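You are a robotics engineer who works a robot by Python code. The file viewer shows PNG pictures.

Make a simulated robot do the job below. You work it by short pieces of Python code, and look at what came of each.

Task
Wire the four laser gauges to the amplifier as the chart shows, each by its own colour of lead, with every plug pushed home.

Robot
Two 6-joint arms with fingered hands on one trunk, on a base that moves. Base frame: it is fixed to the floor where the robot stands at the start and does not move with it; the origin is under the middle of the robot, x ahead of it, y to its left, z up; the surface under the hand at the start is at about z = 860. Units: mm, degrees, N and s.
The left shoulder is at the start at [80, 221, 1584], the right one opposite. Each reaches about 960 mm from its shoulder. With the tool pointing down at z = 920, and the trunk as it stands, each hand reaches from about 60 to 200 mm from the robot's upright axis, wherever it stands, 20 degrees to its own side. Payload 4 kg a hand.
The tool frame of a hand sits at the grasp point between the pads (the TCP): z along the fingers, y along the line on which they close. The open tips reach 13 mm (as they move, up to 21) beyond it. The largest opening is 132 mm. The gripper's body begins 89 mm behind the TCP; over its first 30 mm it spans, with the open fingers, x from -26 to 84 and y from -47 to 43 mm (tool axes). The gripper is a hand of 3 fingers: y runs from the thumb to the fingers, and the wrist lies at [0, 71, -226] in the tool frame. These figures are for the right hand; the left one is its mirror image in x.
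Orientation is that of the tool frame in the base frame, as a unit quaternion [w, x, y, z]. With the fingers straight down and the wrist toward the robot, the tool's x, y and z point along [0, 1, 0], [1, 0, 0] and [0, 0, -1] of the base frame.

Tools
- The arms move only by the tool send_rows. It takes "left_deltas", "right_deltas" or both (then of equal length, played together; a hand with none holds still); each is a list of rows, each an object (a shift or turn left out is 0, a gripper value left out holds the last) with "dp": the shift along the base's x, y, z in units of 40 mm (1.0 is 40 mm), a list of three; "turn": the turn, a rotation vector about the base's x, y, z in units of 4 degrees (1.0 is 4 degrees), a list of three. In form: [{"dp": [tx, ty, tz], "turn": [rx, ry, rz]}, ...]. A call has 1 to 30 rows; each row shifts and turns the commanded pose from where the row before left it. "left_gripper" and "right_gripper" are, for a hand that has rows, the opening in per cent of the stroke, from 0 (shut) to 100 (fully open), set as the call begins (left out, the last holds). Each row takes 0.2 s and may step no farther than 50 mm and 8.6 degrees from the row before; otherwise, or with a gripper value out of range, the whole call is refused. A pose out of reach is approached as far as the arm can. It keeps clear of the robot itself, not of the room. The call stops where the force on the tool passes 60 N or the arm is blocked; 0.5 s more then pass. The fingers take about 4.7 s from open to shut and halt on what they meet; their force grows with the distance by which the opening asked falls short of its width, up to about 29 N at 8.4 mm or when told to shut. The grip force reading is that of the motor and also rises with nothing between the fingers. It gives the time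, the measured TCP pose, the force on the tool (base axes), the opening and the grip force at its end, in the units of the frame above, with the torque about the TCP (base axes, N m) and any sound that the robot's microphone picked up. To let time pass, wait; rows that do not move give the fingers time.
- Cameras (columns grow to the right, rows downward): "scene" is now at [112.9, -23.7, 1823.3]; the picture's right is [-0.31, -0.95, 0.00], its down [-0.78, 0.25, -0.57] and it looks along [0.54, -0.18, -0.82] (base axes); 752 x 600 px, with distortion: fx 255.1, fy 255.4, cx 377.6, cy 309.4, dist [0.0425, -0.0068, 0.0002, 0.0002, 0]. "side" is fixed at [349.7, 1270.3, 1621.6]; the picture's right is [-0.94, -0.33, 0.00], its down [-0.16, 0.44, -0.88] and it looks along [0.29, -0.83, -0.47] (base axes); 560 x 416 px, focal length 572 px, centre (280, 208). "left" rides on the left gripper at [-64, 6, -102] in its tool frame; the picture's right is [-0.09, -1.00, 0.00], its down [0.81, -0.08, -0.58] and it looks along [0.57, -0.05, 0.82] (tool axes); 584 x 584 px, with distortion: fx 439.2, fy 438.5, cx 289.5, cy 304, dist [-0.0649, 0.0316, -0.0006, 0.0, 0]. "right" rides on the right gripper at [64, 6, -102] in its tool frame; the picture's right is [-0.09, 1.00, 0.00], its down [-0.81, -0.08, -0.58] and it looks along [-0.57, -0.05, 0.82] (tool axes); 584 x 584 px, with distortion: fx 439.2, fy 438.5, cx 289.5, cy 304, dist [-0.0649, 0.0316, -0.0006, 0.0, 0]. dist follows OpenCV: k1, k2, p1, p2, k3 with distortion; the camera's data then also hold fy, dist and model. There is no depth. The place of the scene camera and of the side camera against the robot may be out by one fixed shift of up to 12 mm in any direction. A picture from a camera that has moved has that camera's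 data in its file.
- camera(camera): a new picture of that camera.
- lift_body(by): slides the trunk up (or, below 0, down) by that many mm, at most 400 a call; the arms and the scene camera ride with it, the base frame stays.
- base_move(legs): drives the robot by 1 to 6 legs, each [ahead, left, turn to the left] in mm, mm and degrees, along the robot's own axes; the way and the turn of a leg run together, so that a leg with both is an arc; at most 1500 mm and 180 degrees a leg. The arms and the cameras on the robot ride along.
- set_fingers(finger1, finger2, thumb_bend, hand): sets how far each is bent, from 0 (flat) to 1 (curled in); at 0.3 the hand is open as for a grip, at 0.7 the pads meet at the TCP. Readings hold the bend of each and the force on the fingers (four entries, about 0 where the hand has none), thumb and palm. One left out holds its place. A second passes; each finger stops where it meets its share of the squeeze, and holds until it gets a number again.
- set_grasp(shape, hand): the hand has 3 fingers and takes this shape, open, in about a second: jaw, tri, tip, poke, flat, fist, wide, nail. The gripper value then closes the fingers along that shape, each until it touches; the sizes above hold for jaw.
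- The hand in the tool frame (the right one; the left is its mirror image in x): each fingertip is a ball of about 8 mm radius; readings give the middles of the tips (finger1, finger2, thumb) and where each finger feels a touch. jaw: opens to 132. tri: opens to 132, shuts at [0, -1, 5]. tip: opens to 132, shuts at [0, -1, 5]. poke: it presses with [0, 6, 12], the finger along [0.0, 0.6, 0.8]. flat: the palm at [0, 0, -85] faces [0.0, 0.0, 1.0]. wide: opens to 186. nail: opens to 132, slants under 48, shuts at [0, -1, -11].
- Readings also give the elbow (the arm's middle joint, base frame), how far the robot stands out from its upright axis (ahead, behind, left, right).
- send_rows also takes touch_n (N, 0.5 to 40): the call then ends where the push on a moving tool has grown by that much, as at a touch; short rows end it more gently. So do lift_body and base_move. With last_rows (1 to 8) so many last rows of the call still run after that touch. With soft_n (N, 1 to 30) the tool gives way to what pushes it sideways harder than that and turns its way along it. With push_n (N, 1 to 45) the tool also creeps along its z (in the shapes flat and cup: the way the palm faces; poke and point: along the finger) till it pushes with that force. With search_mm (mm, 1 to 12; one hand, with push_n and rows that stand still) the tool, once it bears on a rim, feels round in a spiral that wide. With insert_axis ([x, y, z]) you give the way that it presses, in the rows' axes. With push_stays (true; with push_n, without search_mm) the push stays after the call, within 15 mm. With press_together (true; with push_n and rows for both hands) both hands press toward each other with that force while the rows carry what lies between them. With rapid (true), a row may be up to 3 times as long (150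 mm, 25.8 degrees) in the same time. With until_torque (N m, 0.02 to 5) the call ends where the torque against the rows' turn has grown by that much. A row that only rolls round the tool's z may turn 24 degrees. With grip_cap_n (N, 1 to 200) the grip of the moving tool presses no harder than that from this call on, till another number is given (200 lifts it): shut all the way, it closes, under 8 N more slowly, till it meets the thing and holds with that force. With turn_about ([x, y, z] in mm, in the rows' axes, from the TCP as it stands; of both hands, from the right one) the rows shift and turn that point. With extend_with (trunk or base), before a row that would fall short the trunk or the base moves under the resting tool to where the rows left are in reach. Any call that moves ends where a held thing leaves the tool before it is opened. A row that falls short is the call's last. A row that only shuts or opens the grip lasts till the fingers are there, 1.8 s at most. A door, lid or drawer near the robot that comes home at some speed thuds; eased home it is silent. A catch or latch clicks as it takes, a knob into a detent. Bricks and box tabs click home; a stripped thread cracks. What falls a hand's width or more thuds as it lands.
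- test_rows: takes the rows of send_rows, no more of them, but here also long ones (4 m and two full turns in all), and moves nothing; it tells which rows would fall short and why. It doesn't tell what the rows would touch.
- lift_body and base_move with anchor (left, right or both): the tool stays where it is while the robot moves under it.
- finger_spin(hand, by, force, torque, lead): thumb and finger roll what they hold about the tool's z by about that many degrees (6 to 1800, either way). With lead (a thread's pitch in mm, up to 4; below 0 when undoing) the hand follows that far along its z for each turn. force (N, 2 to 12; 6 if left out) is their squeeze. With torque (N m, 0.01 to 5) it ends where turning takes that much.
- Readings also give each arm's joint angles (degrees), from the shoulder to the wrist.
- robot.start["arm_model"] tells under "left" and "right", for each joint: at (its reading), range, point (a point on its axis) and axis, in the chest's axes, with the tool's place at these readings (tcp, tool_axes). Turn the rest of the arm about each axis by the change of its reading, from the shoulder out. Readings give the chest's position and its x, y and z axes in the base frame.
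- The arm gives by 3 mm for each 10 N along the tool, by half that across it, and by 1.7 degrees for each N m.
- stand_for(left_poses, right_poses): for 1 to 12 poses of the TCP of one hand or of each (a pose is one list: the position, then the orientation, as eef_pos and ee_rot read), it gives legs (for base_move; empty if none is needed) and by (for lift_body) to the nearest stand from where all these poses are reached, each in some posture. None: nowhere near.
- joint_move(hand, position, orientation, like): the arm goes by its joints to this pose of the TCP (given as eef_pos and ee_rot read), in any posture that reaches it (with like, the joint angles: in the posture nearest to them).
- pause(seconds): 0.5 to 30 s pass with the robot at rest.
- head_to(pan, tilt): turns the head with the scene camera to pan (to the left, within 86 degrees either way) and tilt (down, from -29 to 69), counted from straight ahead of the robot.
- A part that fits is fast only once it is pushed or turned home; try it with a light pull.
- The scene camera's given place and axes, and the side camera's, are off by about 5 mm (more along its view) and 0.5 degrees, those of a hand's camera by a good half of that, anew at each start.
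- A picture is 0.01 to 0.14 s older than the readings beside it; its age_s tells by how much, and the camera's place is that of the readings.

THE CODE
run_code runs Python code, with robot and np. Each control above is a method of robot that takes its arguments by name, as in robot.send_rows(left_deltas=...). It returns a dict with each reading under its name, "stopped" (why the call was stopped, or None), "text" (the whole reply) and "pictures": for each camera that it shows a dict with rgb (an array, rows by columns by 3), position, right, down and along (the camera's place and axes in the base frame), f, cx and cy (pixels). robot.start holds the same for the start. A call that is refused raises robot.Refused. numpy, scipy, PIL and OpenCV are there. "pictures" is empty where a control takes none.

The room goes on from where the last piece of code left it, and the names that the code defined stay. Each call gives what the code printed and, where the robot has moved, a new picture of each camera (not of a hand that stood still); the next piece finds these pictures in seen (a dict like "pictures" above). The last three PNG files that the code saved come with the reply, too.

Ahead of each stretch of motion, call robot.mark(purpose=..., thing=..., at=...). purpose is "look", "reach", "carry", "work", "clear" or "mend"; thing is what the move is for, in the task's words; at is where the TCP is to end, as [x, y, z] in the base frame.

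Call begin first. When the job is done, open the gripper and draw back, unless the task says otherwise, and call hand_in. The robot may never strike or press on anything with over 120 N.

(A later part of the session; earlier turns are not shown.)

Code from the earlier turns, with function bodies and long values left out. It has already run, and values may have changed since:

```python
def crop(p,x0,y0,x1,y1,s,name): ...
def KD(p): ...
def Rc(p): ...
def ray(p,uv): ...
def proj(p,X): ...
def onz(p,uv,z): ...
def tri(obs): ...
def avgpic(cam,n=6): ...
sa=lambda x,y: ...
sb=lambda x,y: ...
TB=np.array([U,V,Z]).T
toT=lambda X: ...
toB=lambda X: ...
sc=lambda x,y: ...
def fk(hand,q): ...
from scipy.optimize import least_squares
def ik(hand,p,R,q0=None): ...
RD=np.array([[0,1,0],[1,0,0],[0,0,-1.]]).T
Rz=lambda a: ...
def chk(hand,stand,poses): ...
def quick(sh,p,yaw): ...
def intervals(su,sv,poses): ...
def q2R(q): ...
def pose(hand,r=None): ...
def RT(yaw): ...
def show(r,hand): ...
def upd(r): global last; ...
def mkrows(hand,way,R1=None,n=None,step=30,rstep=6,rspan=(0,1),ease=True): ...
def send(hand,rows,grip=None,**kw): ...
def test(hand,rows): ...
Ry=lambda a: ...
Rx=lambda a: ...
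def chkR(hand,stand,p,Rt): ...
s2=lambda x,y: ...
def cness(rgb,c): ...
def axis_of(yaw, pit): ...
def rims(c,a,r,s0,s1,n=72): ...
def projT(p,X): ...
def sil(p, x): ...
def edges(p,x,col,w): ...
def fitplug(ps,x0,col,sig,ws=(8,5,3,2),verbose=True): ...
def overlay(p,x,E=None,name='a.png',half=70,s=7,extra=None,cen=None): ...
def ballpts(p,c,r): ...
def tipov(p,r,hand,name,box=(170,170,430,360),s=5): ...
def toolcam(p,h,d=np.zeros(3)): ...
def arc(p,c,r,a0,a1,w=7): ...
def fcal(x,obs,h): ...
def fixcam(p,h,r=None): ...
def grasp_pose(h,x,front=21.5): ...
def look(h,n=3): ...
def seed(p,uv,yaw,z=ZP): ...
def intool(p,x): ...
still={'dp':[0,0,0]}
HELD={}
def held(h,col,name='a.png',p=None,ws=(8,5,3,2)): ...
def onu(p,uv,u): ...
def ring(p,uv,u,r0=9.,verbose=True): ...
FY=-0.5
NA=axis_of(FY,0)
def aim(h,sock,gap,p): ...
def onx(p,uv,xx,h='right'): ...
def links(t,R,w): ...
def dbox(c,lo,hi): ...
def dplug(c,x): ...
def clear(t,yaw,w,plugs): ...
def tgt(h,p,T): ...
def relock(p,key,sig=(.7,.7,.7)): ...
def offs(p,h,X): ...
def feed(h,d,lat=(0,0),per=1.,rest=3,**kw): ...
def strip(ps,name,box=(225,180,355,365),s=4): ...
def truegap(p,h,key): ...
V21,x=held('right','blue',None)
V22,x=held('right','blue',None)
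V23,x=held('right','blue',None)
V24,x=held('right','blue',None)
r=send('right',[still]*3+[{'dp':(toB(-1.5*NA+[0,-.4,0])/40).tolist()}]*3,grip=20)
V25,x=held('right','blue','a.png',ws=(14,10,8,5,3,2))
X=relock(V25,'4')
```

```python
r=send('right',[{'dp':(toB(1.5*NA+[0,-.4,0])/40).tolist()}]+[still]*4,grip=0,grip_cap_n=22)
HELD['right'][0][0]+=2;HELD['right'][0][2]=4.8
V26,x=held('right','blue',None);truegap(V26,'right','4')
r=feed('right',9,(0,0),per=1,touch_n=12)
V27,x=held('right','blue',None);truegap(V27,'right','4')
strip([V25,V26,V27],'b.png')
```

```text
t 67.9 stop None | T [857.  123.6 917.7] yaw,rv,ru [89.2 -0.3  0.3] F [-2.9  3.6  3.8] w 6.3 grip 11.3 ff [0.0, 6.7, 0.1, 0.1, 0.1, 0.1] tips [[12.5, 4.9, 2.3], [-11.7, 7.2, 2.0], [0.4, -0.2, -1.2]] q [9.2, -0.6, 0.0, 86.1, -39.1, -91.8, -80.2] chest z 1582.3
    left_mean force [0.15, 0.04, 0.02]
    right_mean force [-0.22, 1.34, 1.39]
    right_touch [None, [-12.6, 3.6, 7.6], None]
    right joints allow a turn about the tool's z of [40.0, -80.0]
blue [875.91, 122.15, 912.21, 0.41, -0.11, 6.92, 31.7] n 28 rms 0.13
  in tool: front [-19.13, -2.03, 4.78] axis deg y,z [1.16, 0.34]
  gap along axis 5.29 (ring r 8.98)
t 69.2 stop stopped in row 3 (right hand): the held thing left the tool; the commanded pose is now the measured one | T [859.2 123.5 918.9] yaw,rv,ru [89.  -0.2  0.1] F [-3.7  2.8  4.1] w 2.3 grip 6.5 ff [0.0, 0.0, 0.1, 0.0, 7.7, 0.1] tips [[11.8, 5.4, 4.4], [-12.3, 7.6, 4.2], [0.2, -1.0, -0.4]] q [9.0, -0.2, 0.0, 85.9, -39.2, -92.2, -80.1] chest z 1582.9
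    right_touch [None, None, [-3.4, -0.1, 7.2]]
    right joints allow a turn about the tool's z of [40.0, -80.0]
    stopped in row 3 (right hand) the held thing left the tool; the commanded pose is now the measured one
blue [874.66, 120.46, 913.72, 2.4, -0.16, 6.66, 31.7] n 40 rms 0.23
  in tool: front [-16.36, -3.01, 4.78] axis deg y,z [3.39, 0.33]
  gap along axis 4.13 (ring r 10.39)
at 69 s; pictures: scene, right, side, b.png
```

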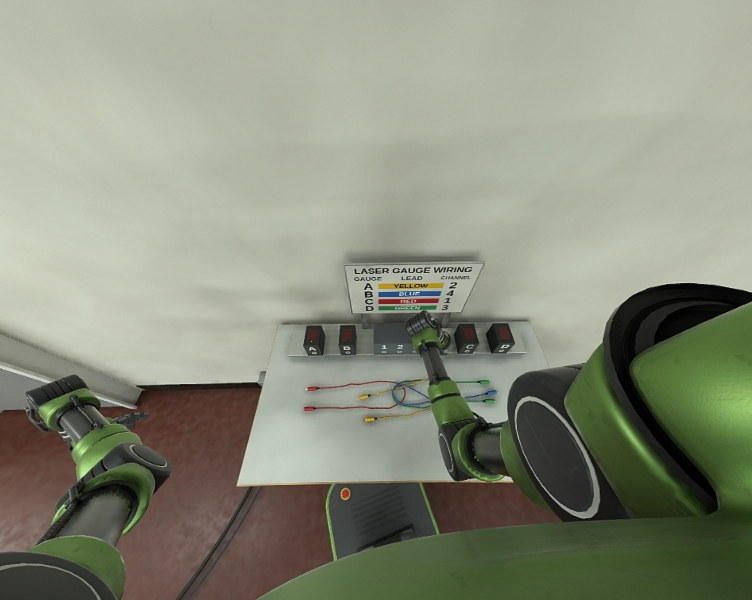

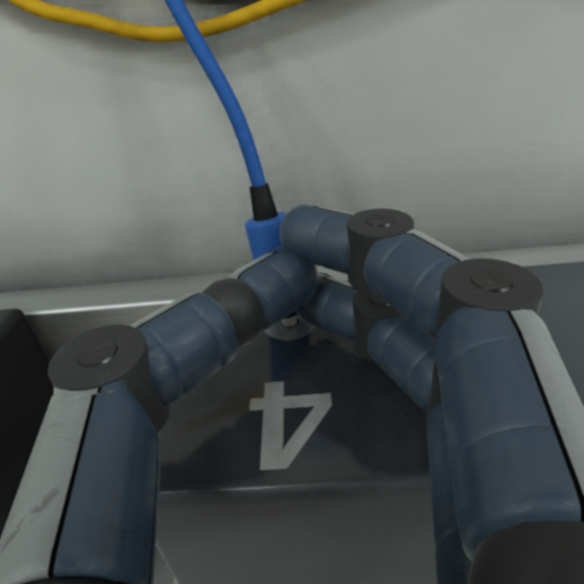

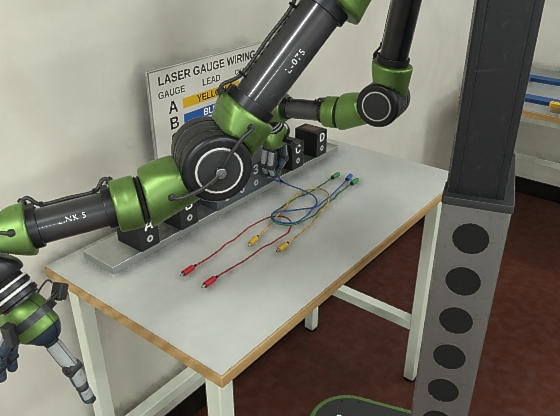

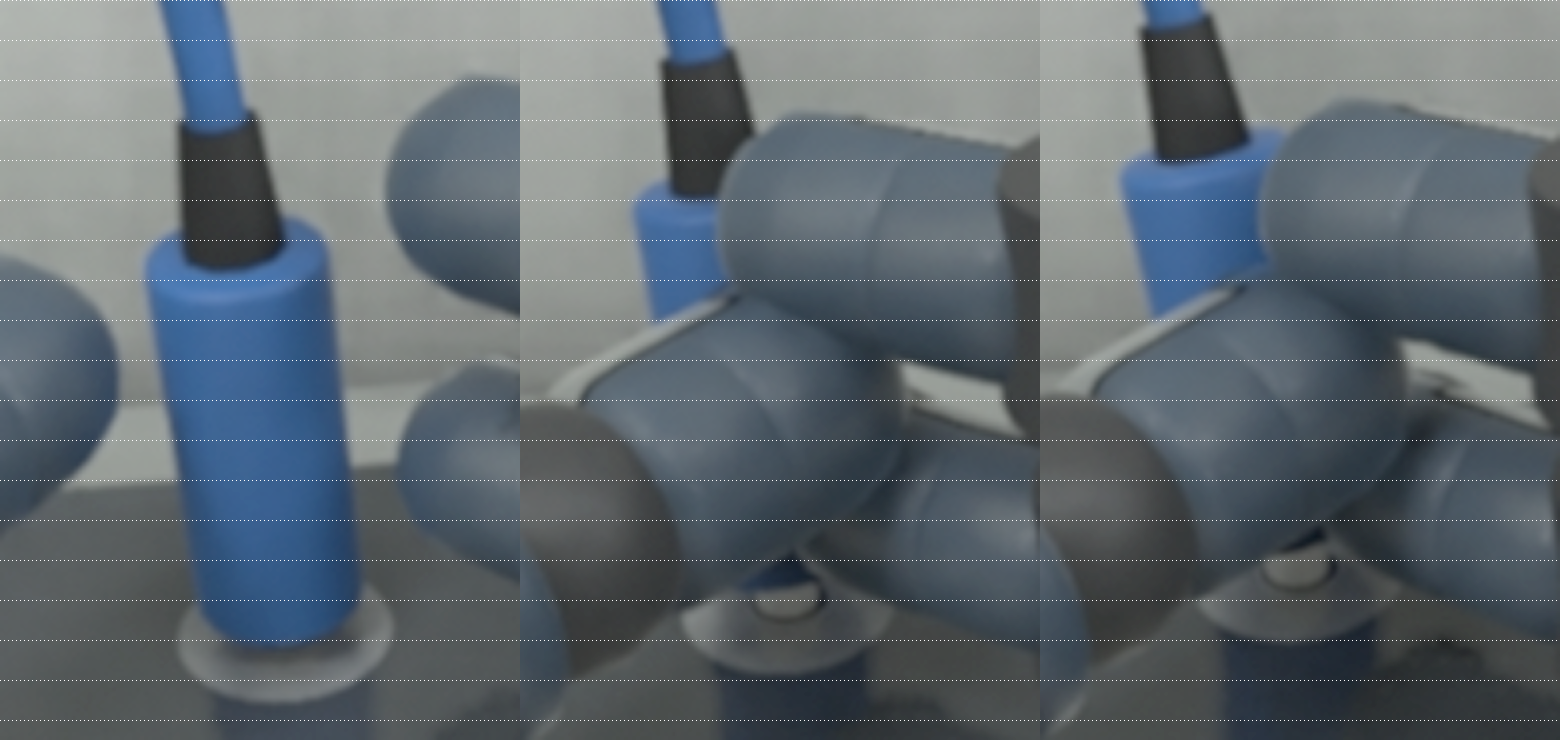

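```python
robot.mark(purpose='mend',thing='blue plug in channel 4',at=toB((855,123,921)).tolist())
r=send('right',[{'dp':(toB([-1,0,1.])/40).tolist()}]*3+[still]*2,grip=24)
V28=look('right')
x,E=fitplug([V28],[878,121.8,909,0,0,6.77,31.7],'blue',[20,20,20,10,10,.03,.1],ws=(14,10,8,5,3,2));intool(V28,x);overlay(V28,x,E[0],'a.png',100,5);X=relock(V28,'4')
strip([V25,V27,V28],'b.png')
```

```text
t 70.7 stop None | T [855.2 122.2 918.5] yaw,rv,ru [89.  -0.2  0.1] F [0.2 0.3 0.4] w 23.5 grip 0.1 ff [0.0, 0.0, 0.0, 0.1, 0.0, 0.0] tips [[12.1, 20.7, 5.0], [-12.4, 20.0, 4.4], [0.0, -20.7, 3.7]] q [9.1, -0.9, 0.0, 86.8, -39.3, -92.3, -80.3] chest z 1583.0
    left_mean force [0.2, 0.04, -0.02]
    right_mean force [0.14, 0.0, 0.31]
    right joints allow a turn about the tool's z of [40.0, -80.0]
blue [877.21, 121.18, 906.49, 4.15, 6.98, 6.77, 31.7] n 168 rms 0.17
  in tool: front [-22.53, -1.56, 12.08] axis deg y,z [5.1, -6.81]
ring [882.3, 121.93, 908.95] r 9.028 n 43 med 0.045
  socket here [881.99, 121.96, 909.35]
at 71 s; pictures: scene, right, side, a.png, b.png
```

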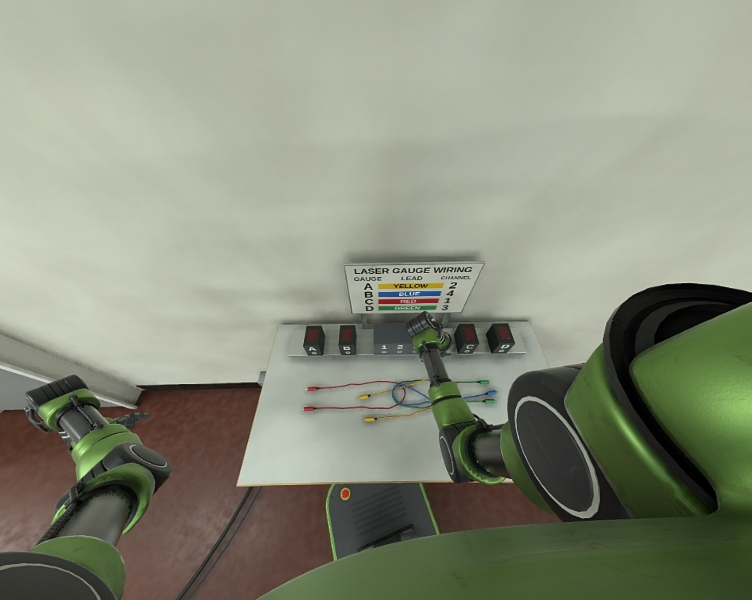

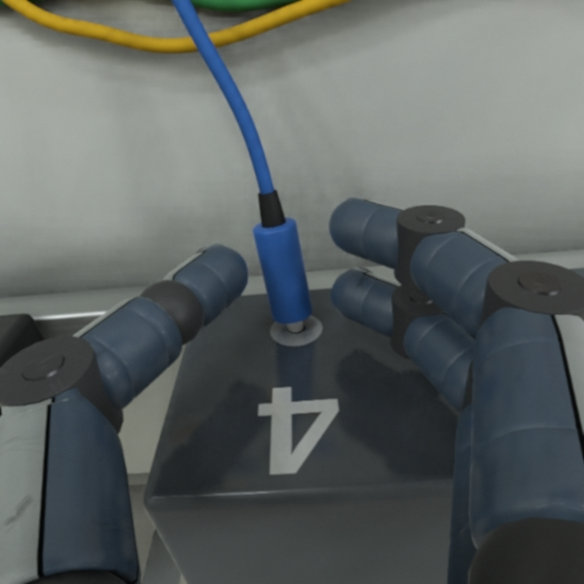

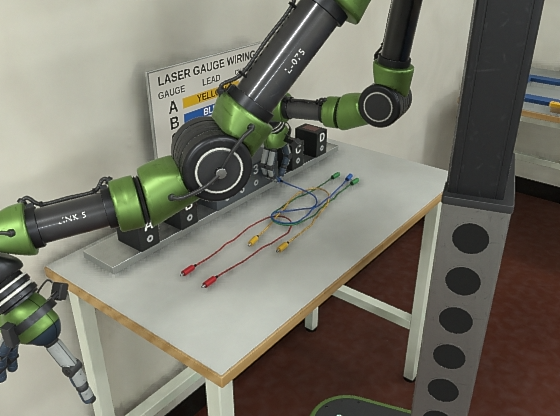

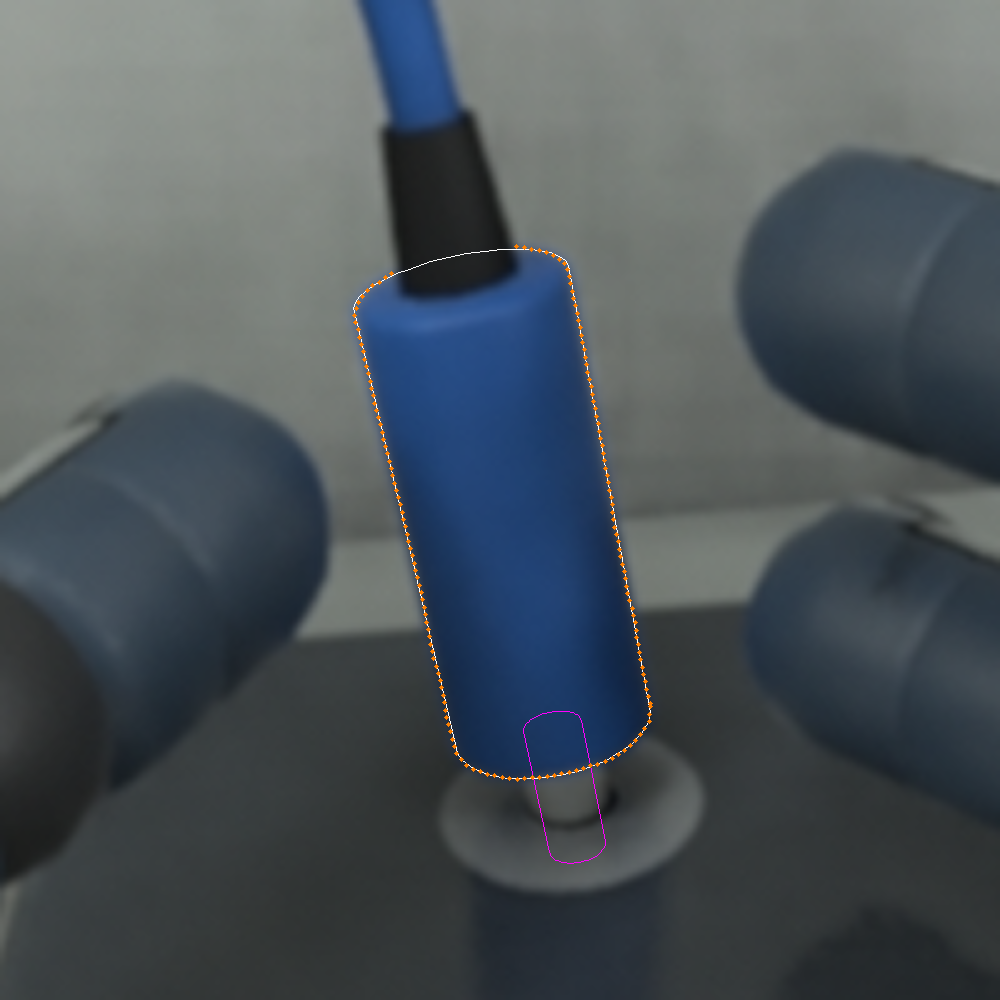

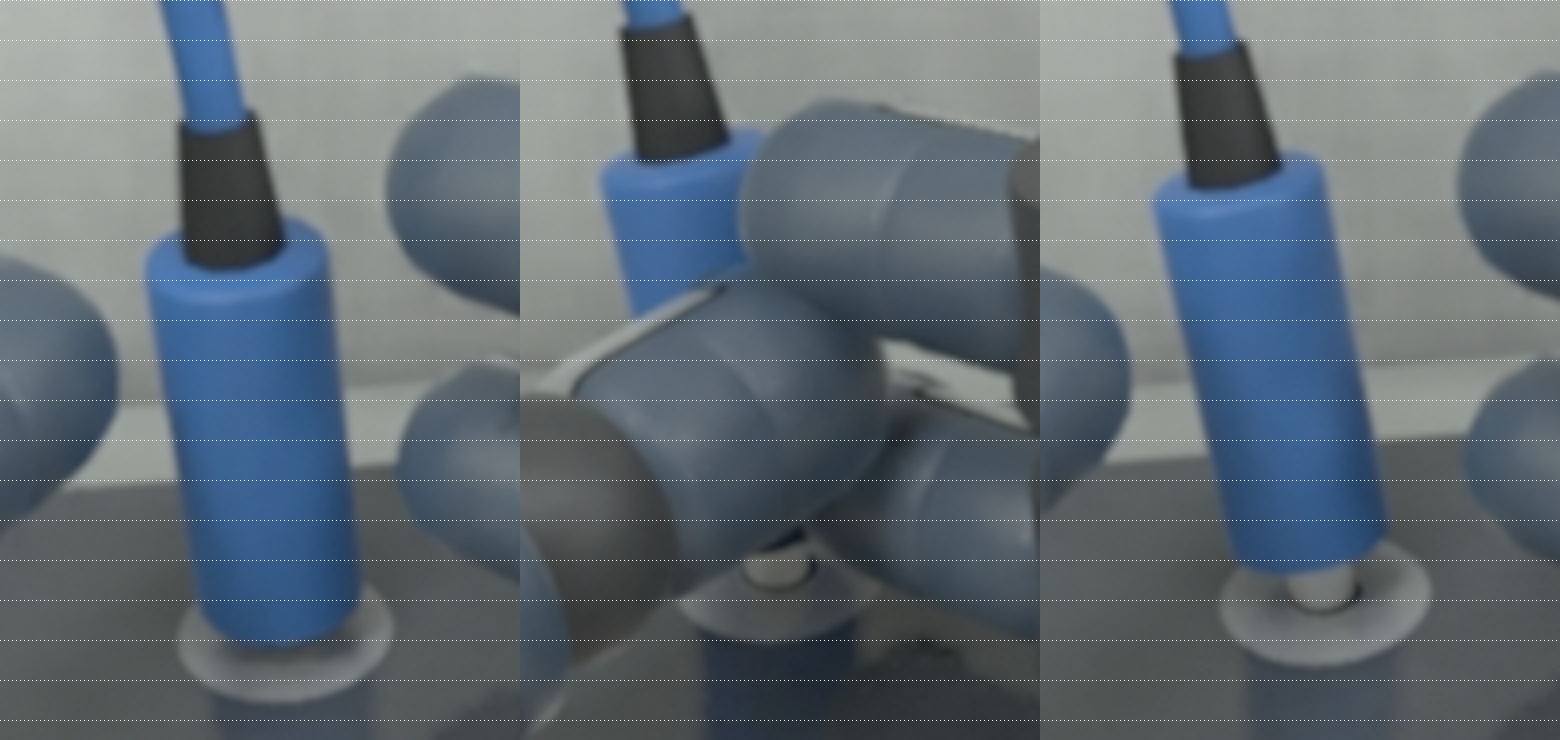

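```python
def fitseated(p,key,col,x0=None,name='a.png'):
    X=relock(p,key)
    if x0 is None: x0=np.r_[X-2*NA,FY,0,6.77,31.7]
    x,E=fitplug([p],x0,col,[20,20,1,10,5,.2,.2],ws=(10,8,5,3,2),verbose=False);e=E[0]
    def full(y):
        a=axis_of(y[1],y[2]);return np.r_[X-y[0]*a+[0,y[3],y[4]],y[1],y[2],y[5],y[6]]
    def f(y):
        eq=sil(p,full(y))[1];d=(e@eq[:,:2].T+eq[:,2]).max(1)
        return np.r_[np.sign(d)*.5*np.sqrt(np.log1p((d/.5)**2)),y[3]/.3,y[4]/.1,(y[5]-6.78)/.3,(y[6]-31.65)/.05]
    s=least_squares(f,[(X-x[:3])@NA,x[3],x[4],0,0,6.77,31.65],method='lm');x=full(s.x)
    print('  seated: gap %.2f yaw %.1f pitch %.1f dv %.2f r %.2f L %.2f n %d'%(*s.x[:4],s.x[5],s.x[6],len(e)));intool(p,x)
    if name: overlay(p,x,e,name,100,5)
    return x,X
xs25,X=fitseated(V25,'4','blue',name='b.png')
xs,X=fitseated(V28,'4','blue',x)
```

```text
ring [882.3, 121.88, 909.54] r 8.995 n 40 med 0.053
  socket here [882.29, 121.88, 909.56]
  seated: gap 4.22 yaw -0.2 pitch -2.4 dv 0.01 r 6.58 L 31.64 n 167
  in tool: front [-22.94, -0.78, 4.36] axis deg y,z [0.88, 2.59]
ring [882.3, 121.93, 908.95] r 9.028 n 43 med 0.045
  socket here [881.99, 121.96, 909.35]
  seated: gap 5.68 yaw 4.7 pitch 11.4 dv -0.17 r 6.73 L 31.64 n 168
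  in tool: front [-21.76, -1.41, 10.35] axis deg y,z [5.57, -11.24]
at 71 s; pictures: b.png, a.png
```

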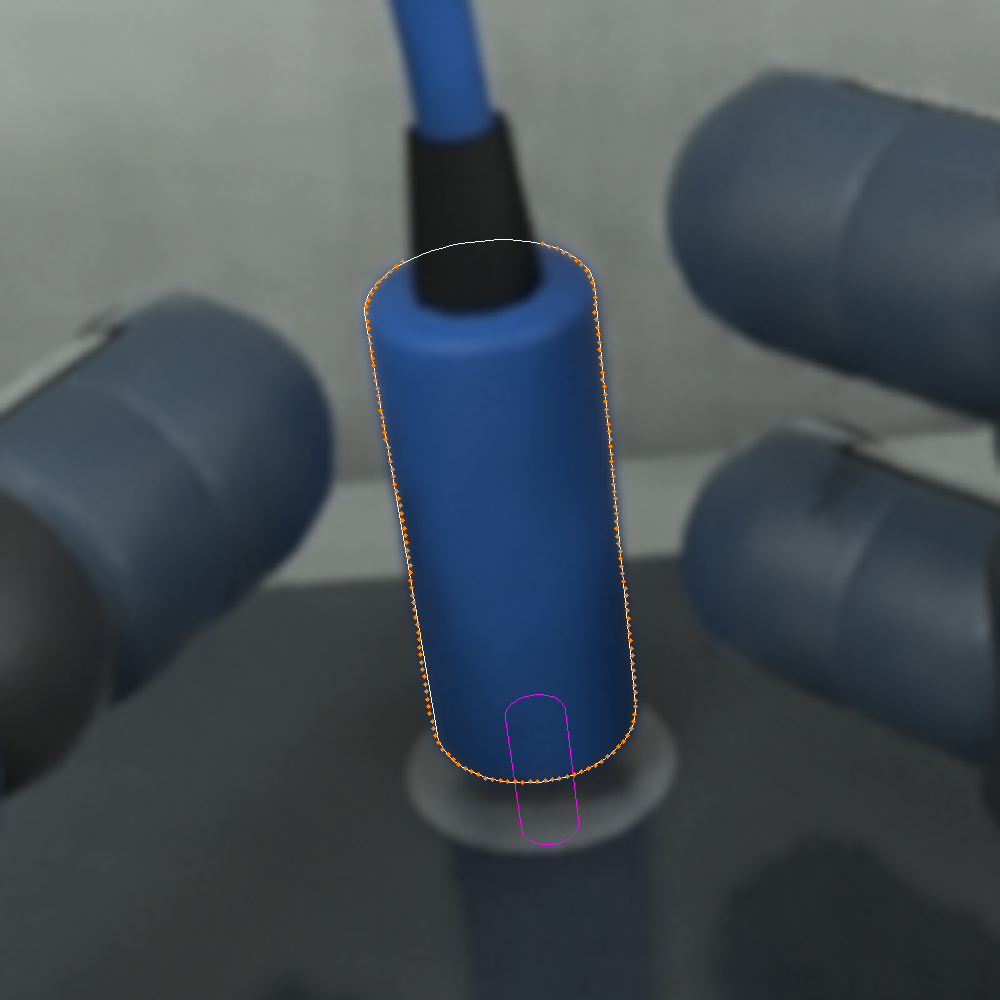

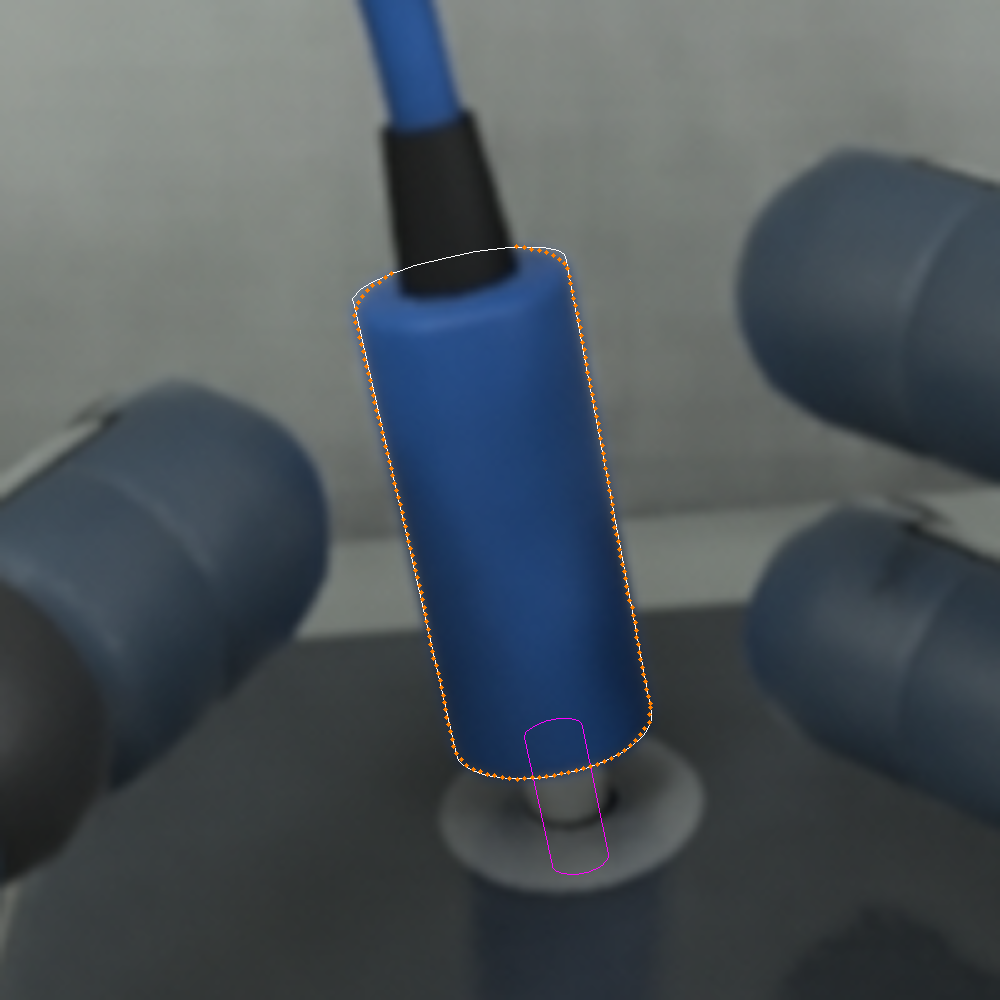

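```python
def plugframe(h,x,rel=3,lean=0):
    "hand orientation (bench axes) for a plug pose; rel turns the pin toward the thumb"
    s=1 if h=='right' else -1
    return Rz(x[3])@Ry(-x[4]-lean)@Rz(s*(90+rel))@RD
def goto(h,p,T,Rt,way=(),**kw):
    p0,R0=pose(h);R1=(TB@Rt)@p['R'].T@R0
    return mkrows(h,[tgt(h,p,w) for w in list(way)+[T]],R1,**kw)
xs[4]=10.
Rt=plugframe('right',xs);a=axis_of(xs[3],xs[4]);T=xs[:3]-19*a-4.3*Rt[:,2];print(T,a@Rt)
r=send('right',goto('right',V28,T,Rt,n=7))
V29=look('right');xs,X=fitseated(V29,'4','blue',xs)
x,E=fitplug([V29],xs,'blue',[20,20,20,10,10,.3,.05]);intool(V29,x)
```

```text
[857.  119.7 909.1] [-1.  -0.1 -0. ]
t 72.7 stop None | T [858.1 120.3 910.9] yaw,rv,ru [97.8 -9.8  0.8] F [-0.5  0.2  0.6] w 23.5 grip 0.0 ff [0.1, 0.0, 0.0, 0.0, 0.0, 0.0] tips [[12.1, 20.7, 5.0], [-12.4, 20.0, 4.4], [0.0, -20.7, 3.7]] q [9.0, -7.4, 0.0, 91.2, -41.6, -78.1, -79.2] chest z 1583.0
    right joints allow a turn about the tool's z of [270.0, -70.0]
ring [882.3, 121.65, 908.93] r 9.071 n 42 med 0.043
  socket here [881.68, 121.62, 909.48]
  seated: gap 6.68 yaw 4.3 pitch 5.0 dv -0.20 r 6.64 L 31.64 n 174
  in tool: front [-16.94, -1.88, 4.02] axis deg y,z [-3.45, 4.79]
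blue [876.76, 120.99, 907.39, 4.3, 7.54, 6.8, 31.64] n 173 rms 0.19
  in tool: front [-18.37, -2.03, 5.78] axis deg y,z [-3.45, 2.23]
at 73 s; pictures: scene, right, side, a.png
```

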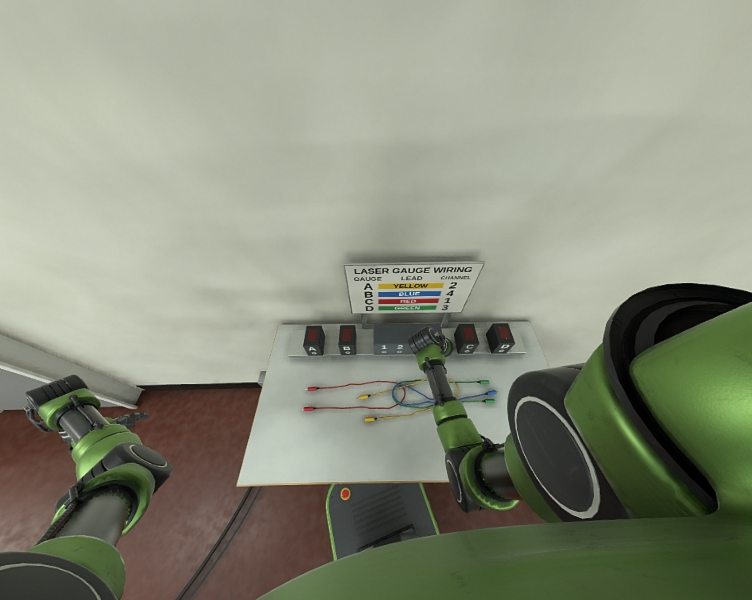

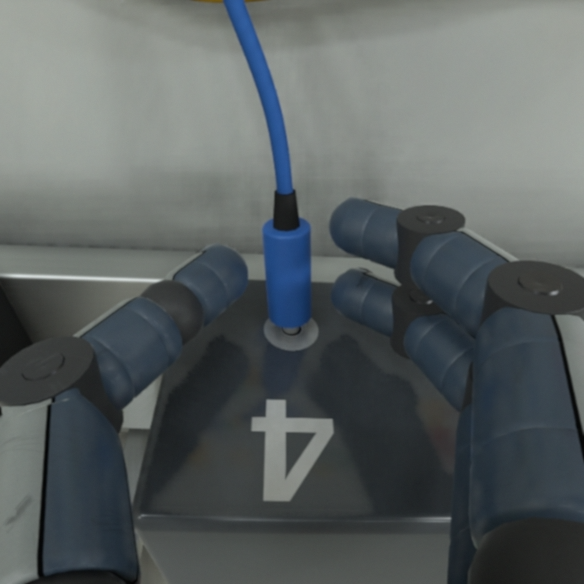

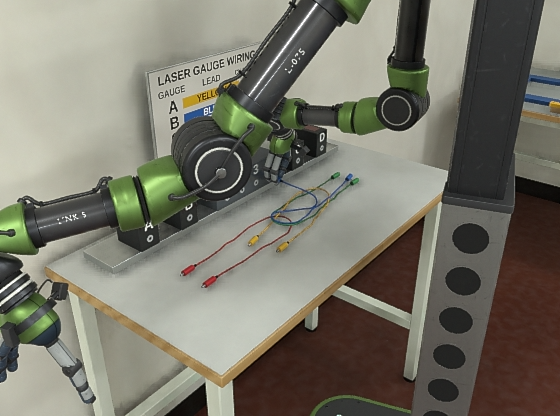

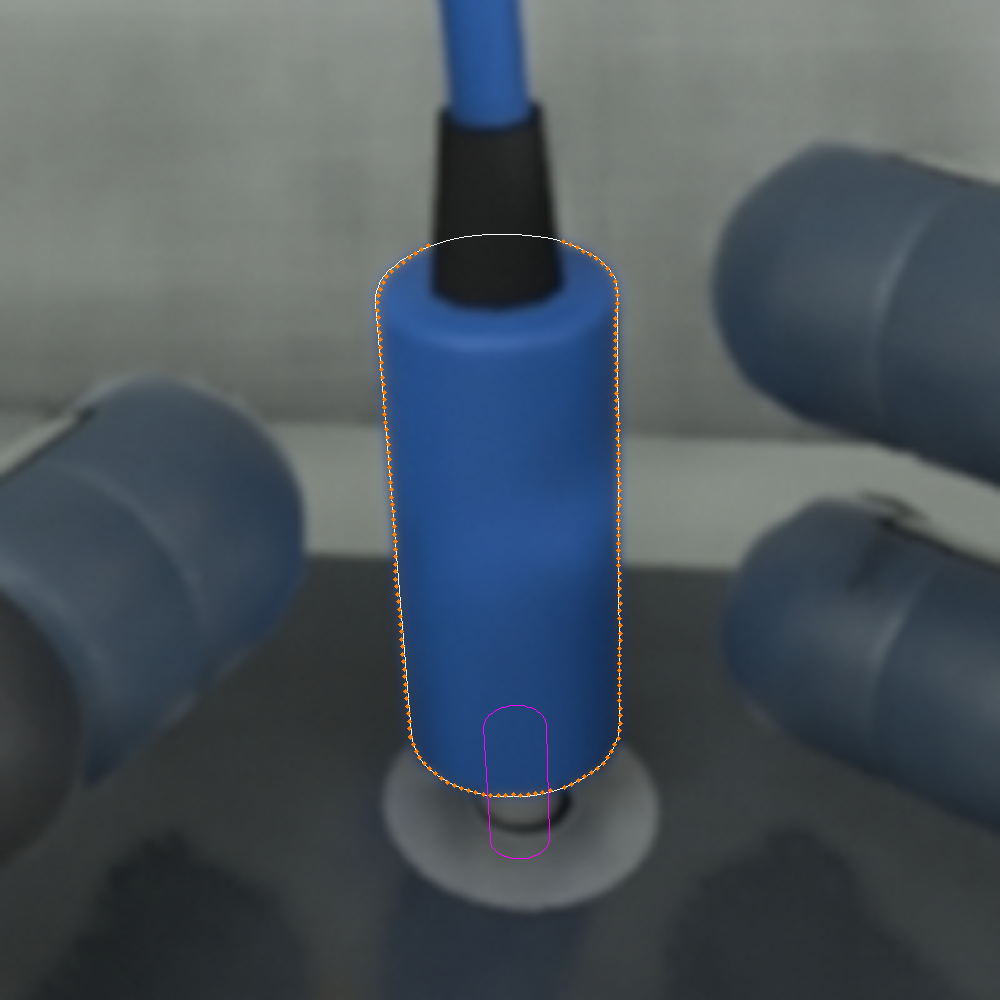

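```python
HELD['right']=(np.array([-18.7,-1.3,4.3]),np.array([-.998,-.06,.03]))
r=send('right',[{'dp':(toB([-1.3,-.7,-1.])/40).tolist()}]+[still]*4,grip=0,grip_cap_n=10)
V30,x=held('right','blue');truegap(V30,'right','4')
```

```text
t 73.9 stop None | T [856.3 118.7 908.1] yaw,rv,ru [97.8 -9.7  0.8] F [ 0.3 -0.1 -0.3] w 9.2 grip 9.8 ff [4.6, 4.5, 0.1, 0.1, 8.8, 0.1] tips [[11.9, 12.3, 4.8], [-11.7, 12.1, 5.0], [-0.4, -14.1, 4.0]] q [9.1, -7.6, 0.0, 91.2, -41.6, -77.9, -79.2] chest z 1583.0
    left_mean force [-0.19, 0.12, -0.01]
    right_mean force [-0.28, 0.68, 0.53]
    right_touch [[10.3, 7.0, 4.5], [-11.0, 6.2, 5.2], [0.0, -6.9, 5.3]]
    right joints allow a turn about the tool's z of [280.0, -70.0]
blue [877.32, 120.77, 906.9, 5.17, 7.86, 6.81, 31.52] n 96 rms 0.24
  in tool: front [-20.81, -1.39, 4.68] axis deg y,z [-2.57, 1.76]
  gap along axis 5.91 (ring r 9.06)
at 74 s; pictures: scene, right, side, a.png
```

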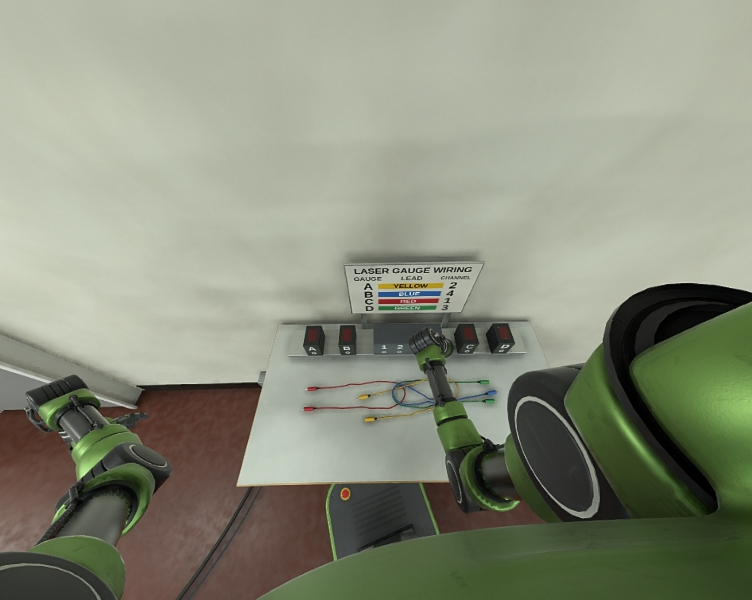

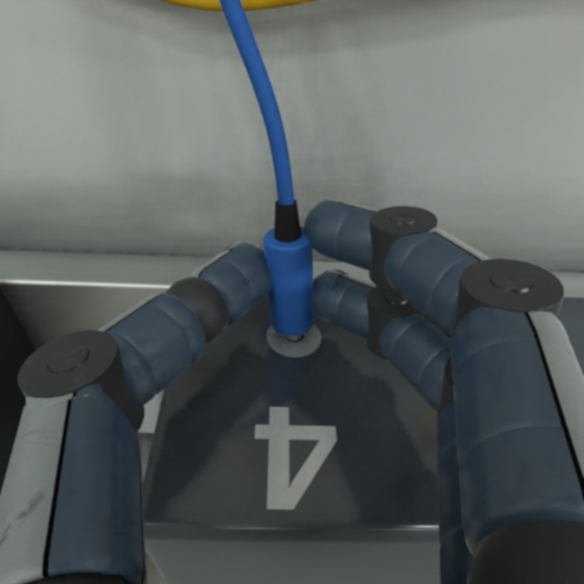

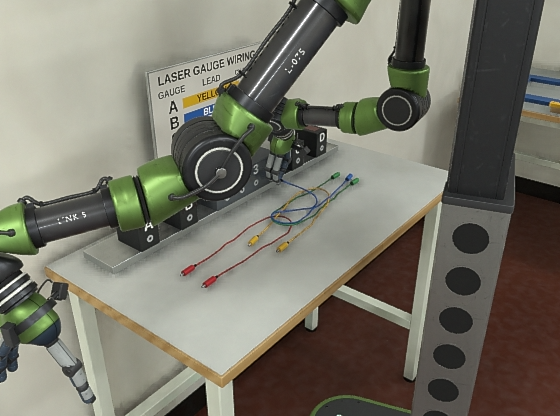

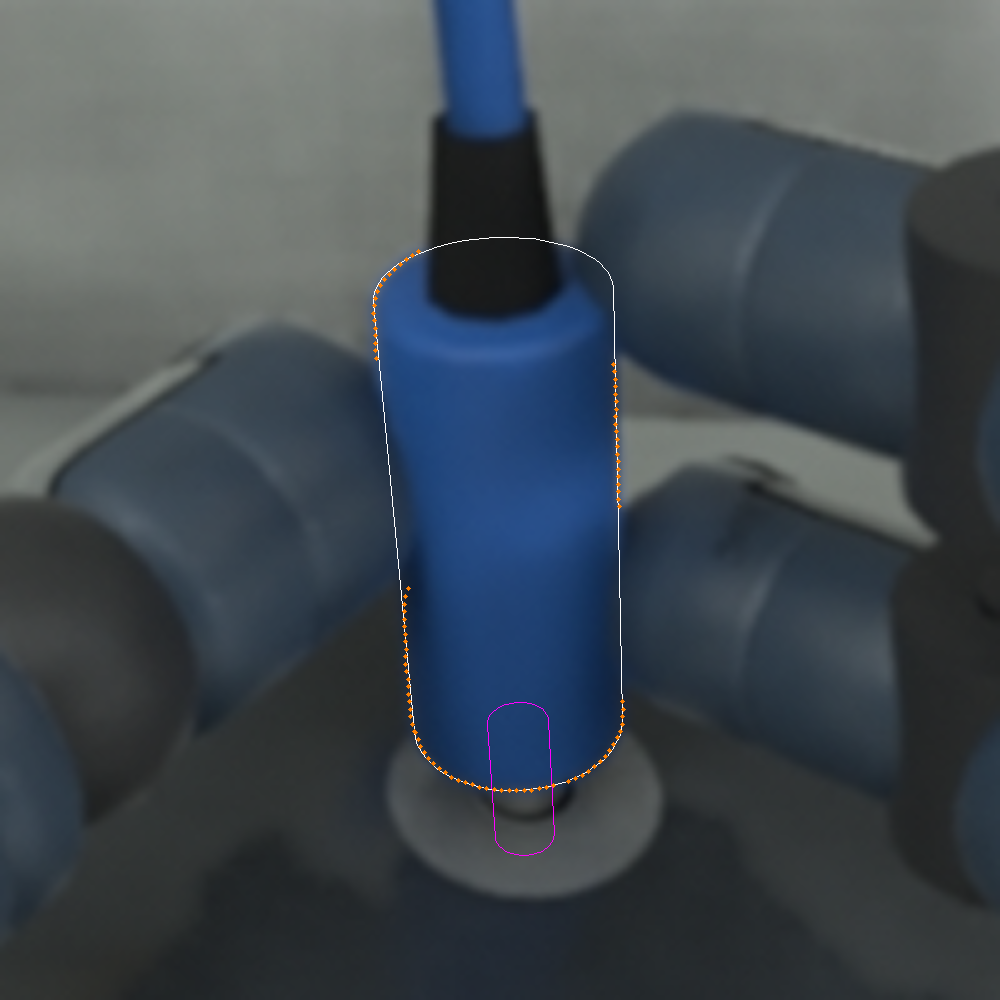

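```python
f,a=HELD['right'];X=toT(V30['t']+V30['R']@(f+5.9*a))
t,R=aim('right',X,4.9,V30)
r=send('right',mkrows('right',[t],R,n=7)+[still]*3,grip_cap_n=15)
print(toT(r['right_mean force']))
V31,x=held('right','blue');truegap(V31,'right','4')
```

```text
t 76.0 stop None | T [858.  121.6 912.3] yaw,rv,ru [91.9 -1.9  0.3] F [-2.5 -0.2 -0.4] w 9.9 grip 14.6 ff [7.9, 7.6, 0.0, 0.0, 15.0, 0.0] tips [[11.6, 11.5, 4.9], [-11.7, 12.1, 5.0], [0.1, -13.1, 2.8]] q [9.2, -2.0, 0.0, 87.0, -39.6, -88.3, -80.9] chest z 1583.0
    left_mean force [-0.25, -0.28, -0.02]
    right_mean force [-1.99, 0.61, -0.12]
    right_touch [[10.0, 6.3, 4.0], [-10.9, 5.7, 5.9], [0.0, -6.8, 4.6]]
    right joints allow a turn about the tool's z of [50.0, -80.0]
[-2.1 -0.  -0.1]
blue [877.85, 121.78, 908.33, -0.03, 0.05, 6.75, 31.49] n 93 rms 0.31
  in tool: front [-20.8, -1.27, 4.69] axis deg y,z [-1.96, 1.83]
  gap along axis 5.20 (ring r 9.01)
at 76 s; pictures: scene, right, side, a.png
```

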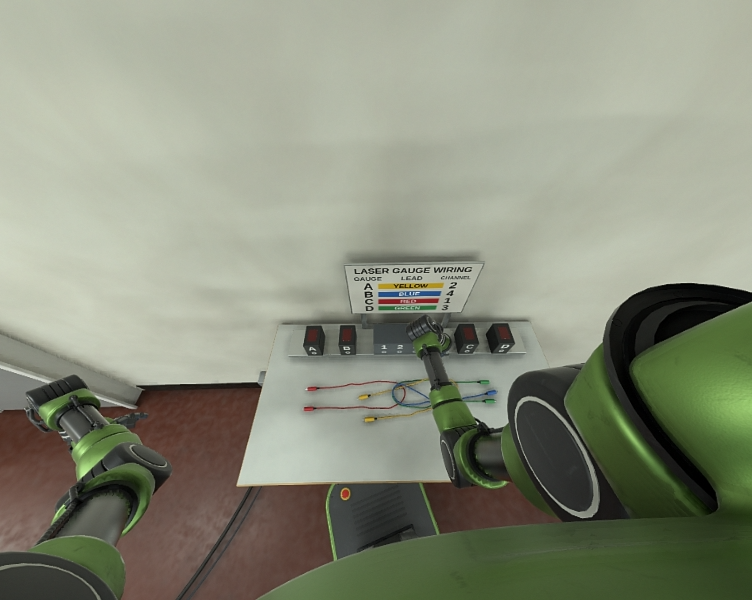

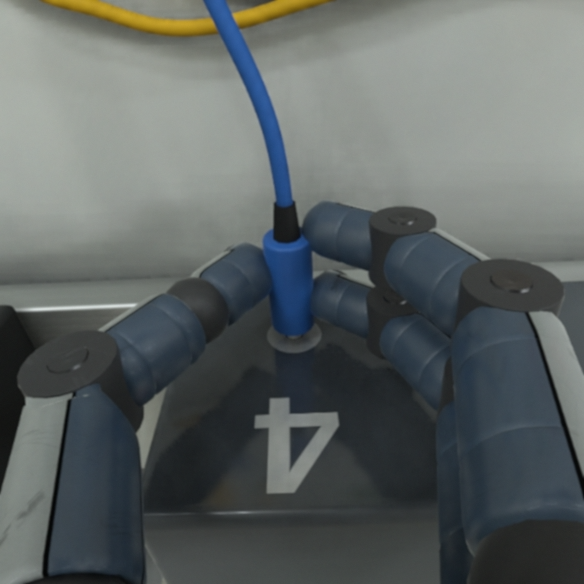

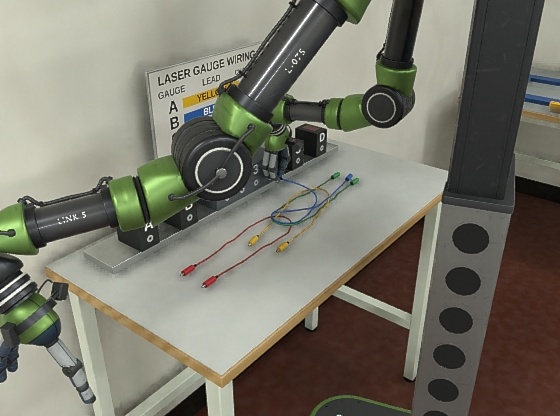

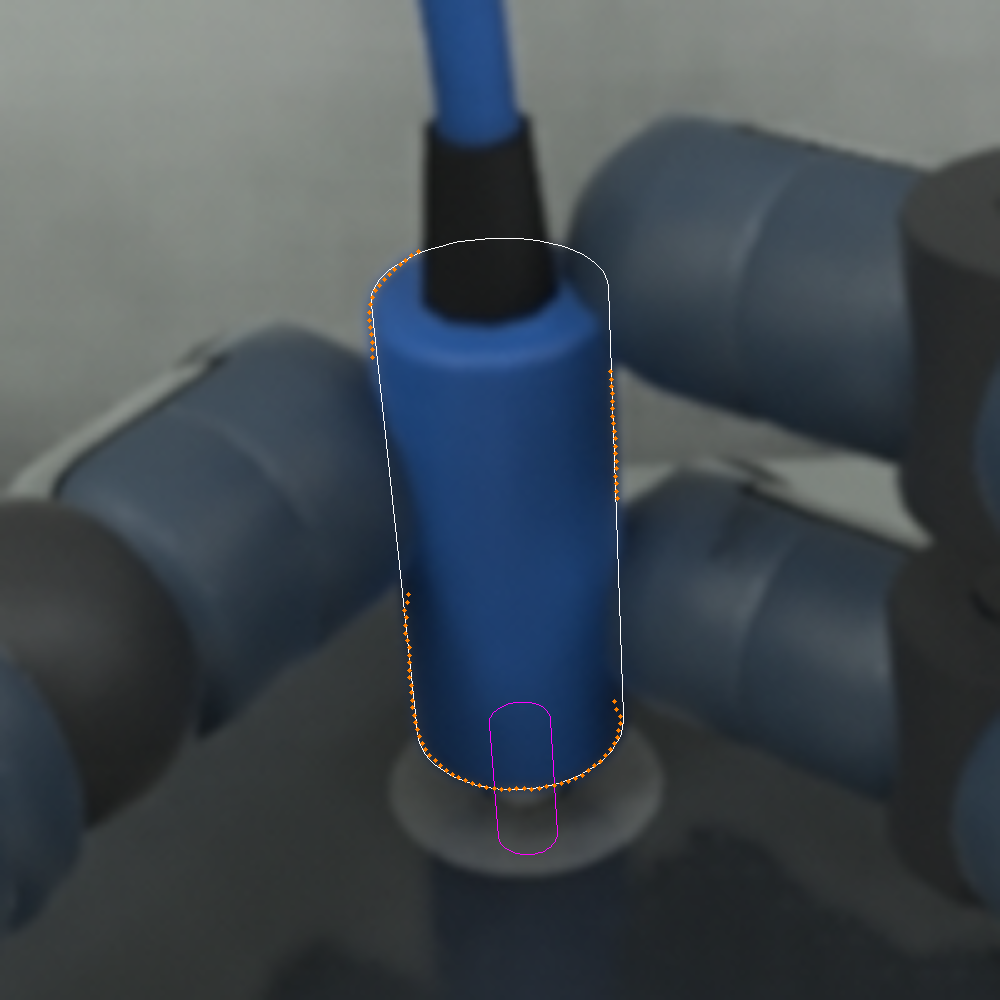

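```python
robot.mark(purpose='work',thing='push the blue plug home in channel 4',at=toB((862,122,913)).tolist())
r=feed('right',7,(0,0),per=1,touch_n=8)
V32,x=held('right','blue',None);truegap(V32,'right','4')
strip([V30,V31,V32],'b.png')
```

```text
t 78.2 stop None | T [858.2 120.9 913.9] yaw,rv,ru [91.9 -1.7  0.3] F [-9.6  0.   0.1] w 10.2 grip 15.0 ff [8.2, 7.2, 0.0, 0.0, 15.1, 0.0] tips [[11.7, 12.9, 5.3], [-11.7, 12.1, 5.0], [0.1, -13.1, 2.8]] q [9.2, -1.3, 0.0, 86.1, -39.6, -88.5, -81.1] chest z 1583.6
    left_mean force [0.02, 0.22, 0.05]
    right_mean force [-9.09, 2.98, -0.28]
    right_touch [[11.7, 6.8, 4.2], [-11.3, 6.2, 6.8], [0.9, -6.7, 3.9]]
    right joints allow a turn about the tool's z of [50.0, -80.0]
  mean F (bench) [-9.57, 0.03, -0.28]
blue [878.98, 121.42, 909.12, -0.12, -0.27, 6.76, 31.44] n 91 rms 0.29
  in tool: front [-20.23, -1.23, 4.7] axis deg y,z [-2.05, 1.9]
  gap along axis 3.63 (ring r 9.08)
at 78 s; pictures: scene, side, b.png
```

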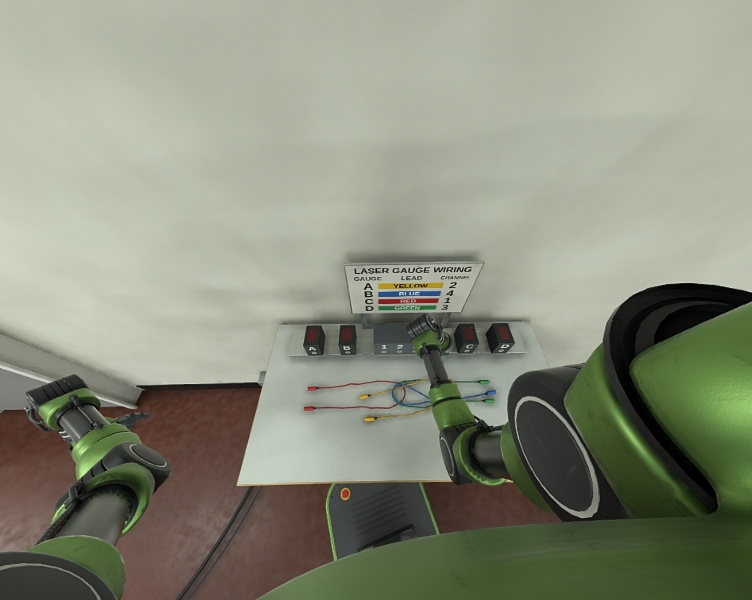

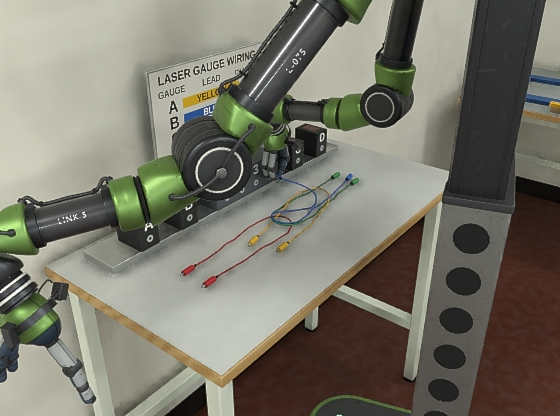

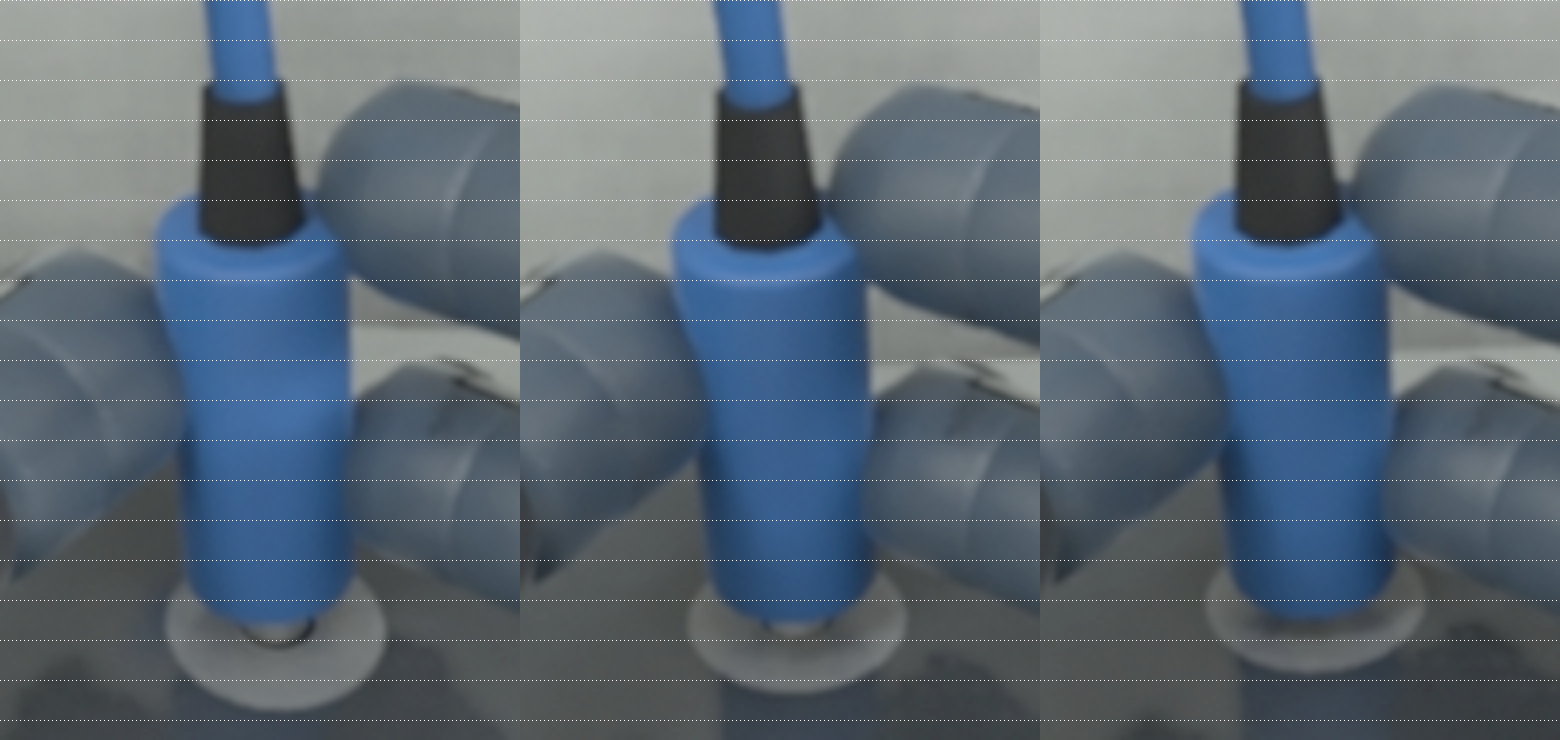

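```python
r=feed('right',4,(0,0),per=1,touch_n=6)
V33,x=held('right','blue',None);truegap(V33,'right','4')
strip([V31,V32,V33],'b.png')
```

```text
t 79.8 stop None | T [863.7 121.9 911.3] yaw,rv,ru [91.9 -1.7  0.3] F [-10.7   0.1   0.7] w 10.3 grip 15.0 ff [8.2, 8.3, 0.1, 0.1, 15.2, 0.1] tips [[11.7, 12.9, 5.3], [-11.7, 12.1, 5.0], [0.1, -13.1, 2.8]] q [9.4, -0.5, 0.0, 85.1, -39.6, -88.1, -81.0] chest z 1583.6
    left_mean force [0.1, -0.29, 0.12]
    right_mean force [-9.67, 4.0, 0.5]
    right_touch [[10.6, 6.7, 4.6], [-10.9, 7.0, 3.9], [0.2, -6.8, 3.8]]
    right joints allow a turn about the tool's z of [60.0, -80.0]
    heard snap
  mean F (bench) [-10.43, 0.82, 0.5]
blue [883.62, 121.48, 907.23, 0.27, -0.28, 6.81, 31.63] n 88 rms 0.23
  in tool: front [-20.44, -1.07, 4.71] axis deg y,z [-1.64, 1.93]
  gap along axis -0.20 (ring r 9.16)
at 80 s; pictures: scene, right, side, b.png
```

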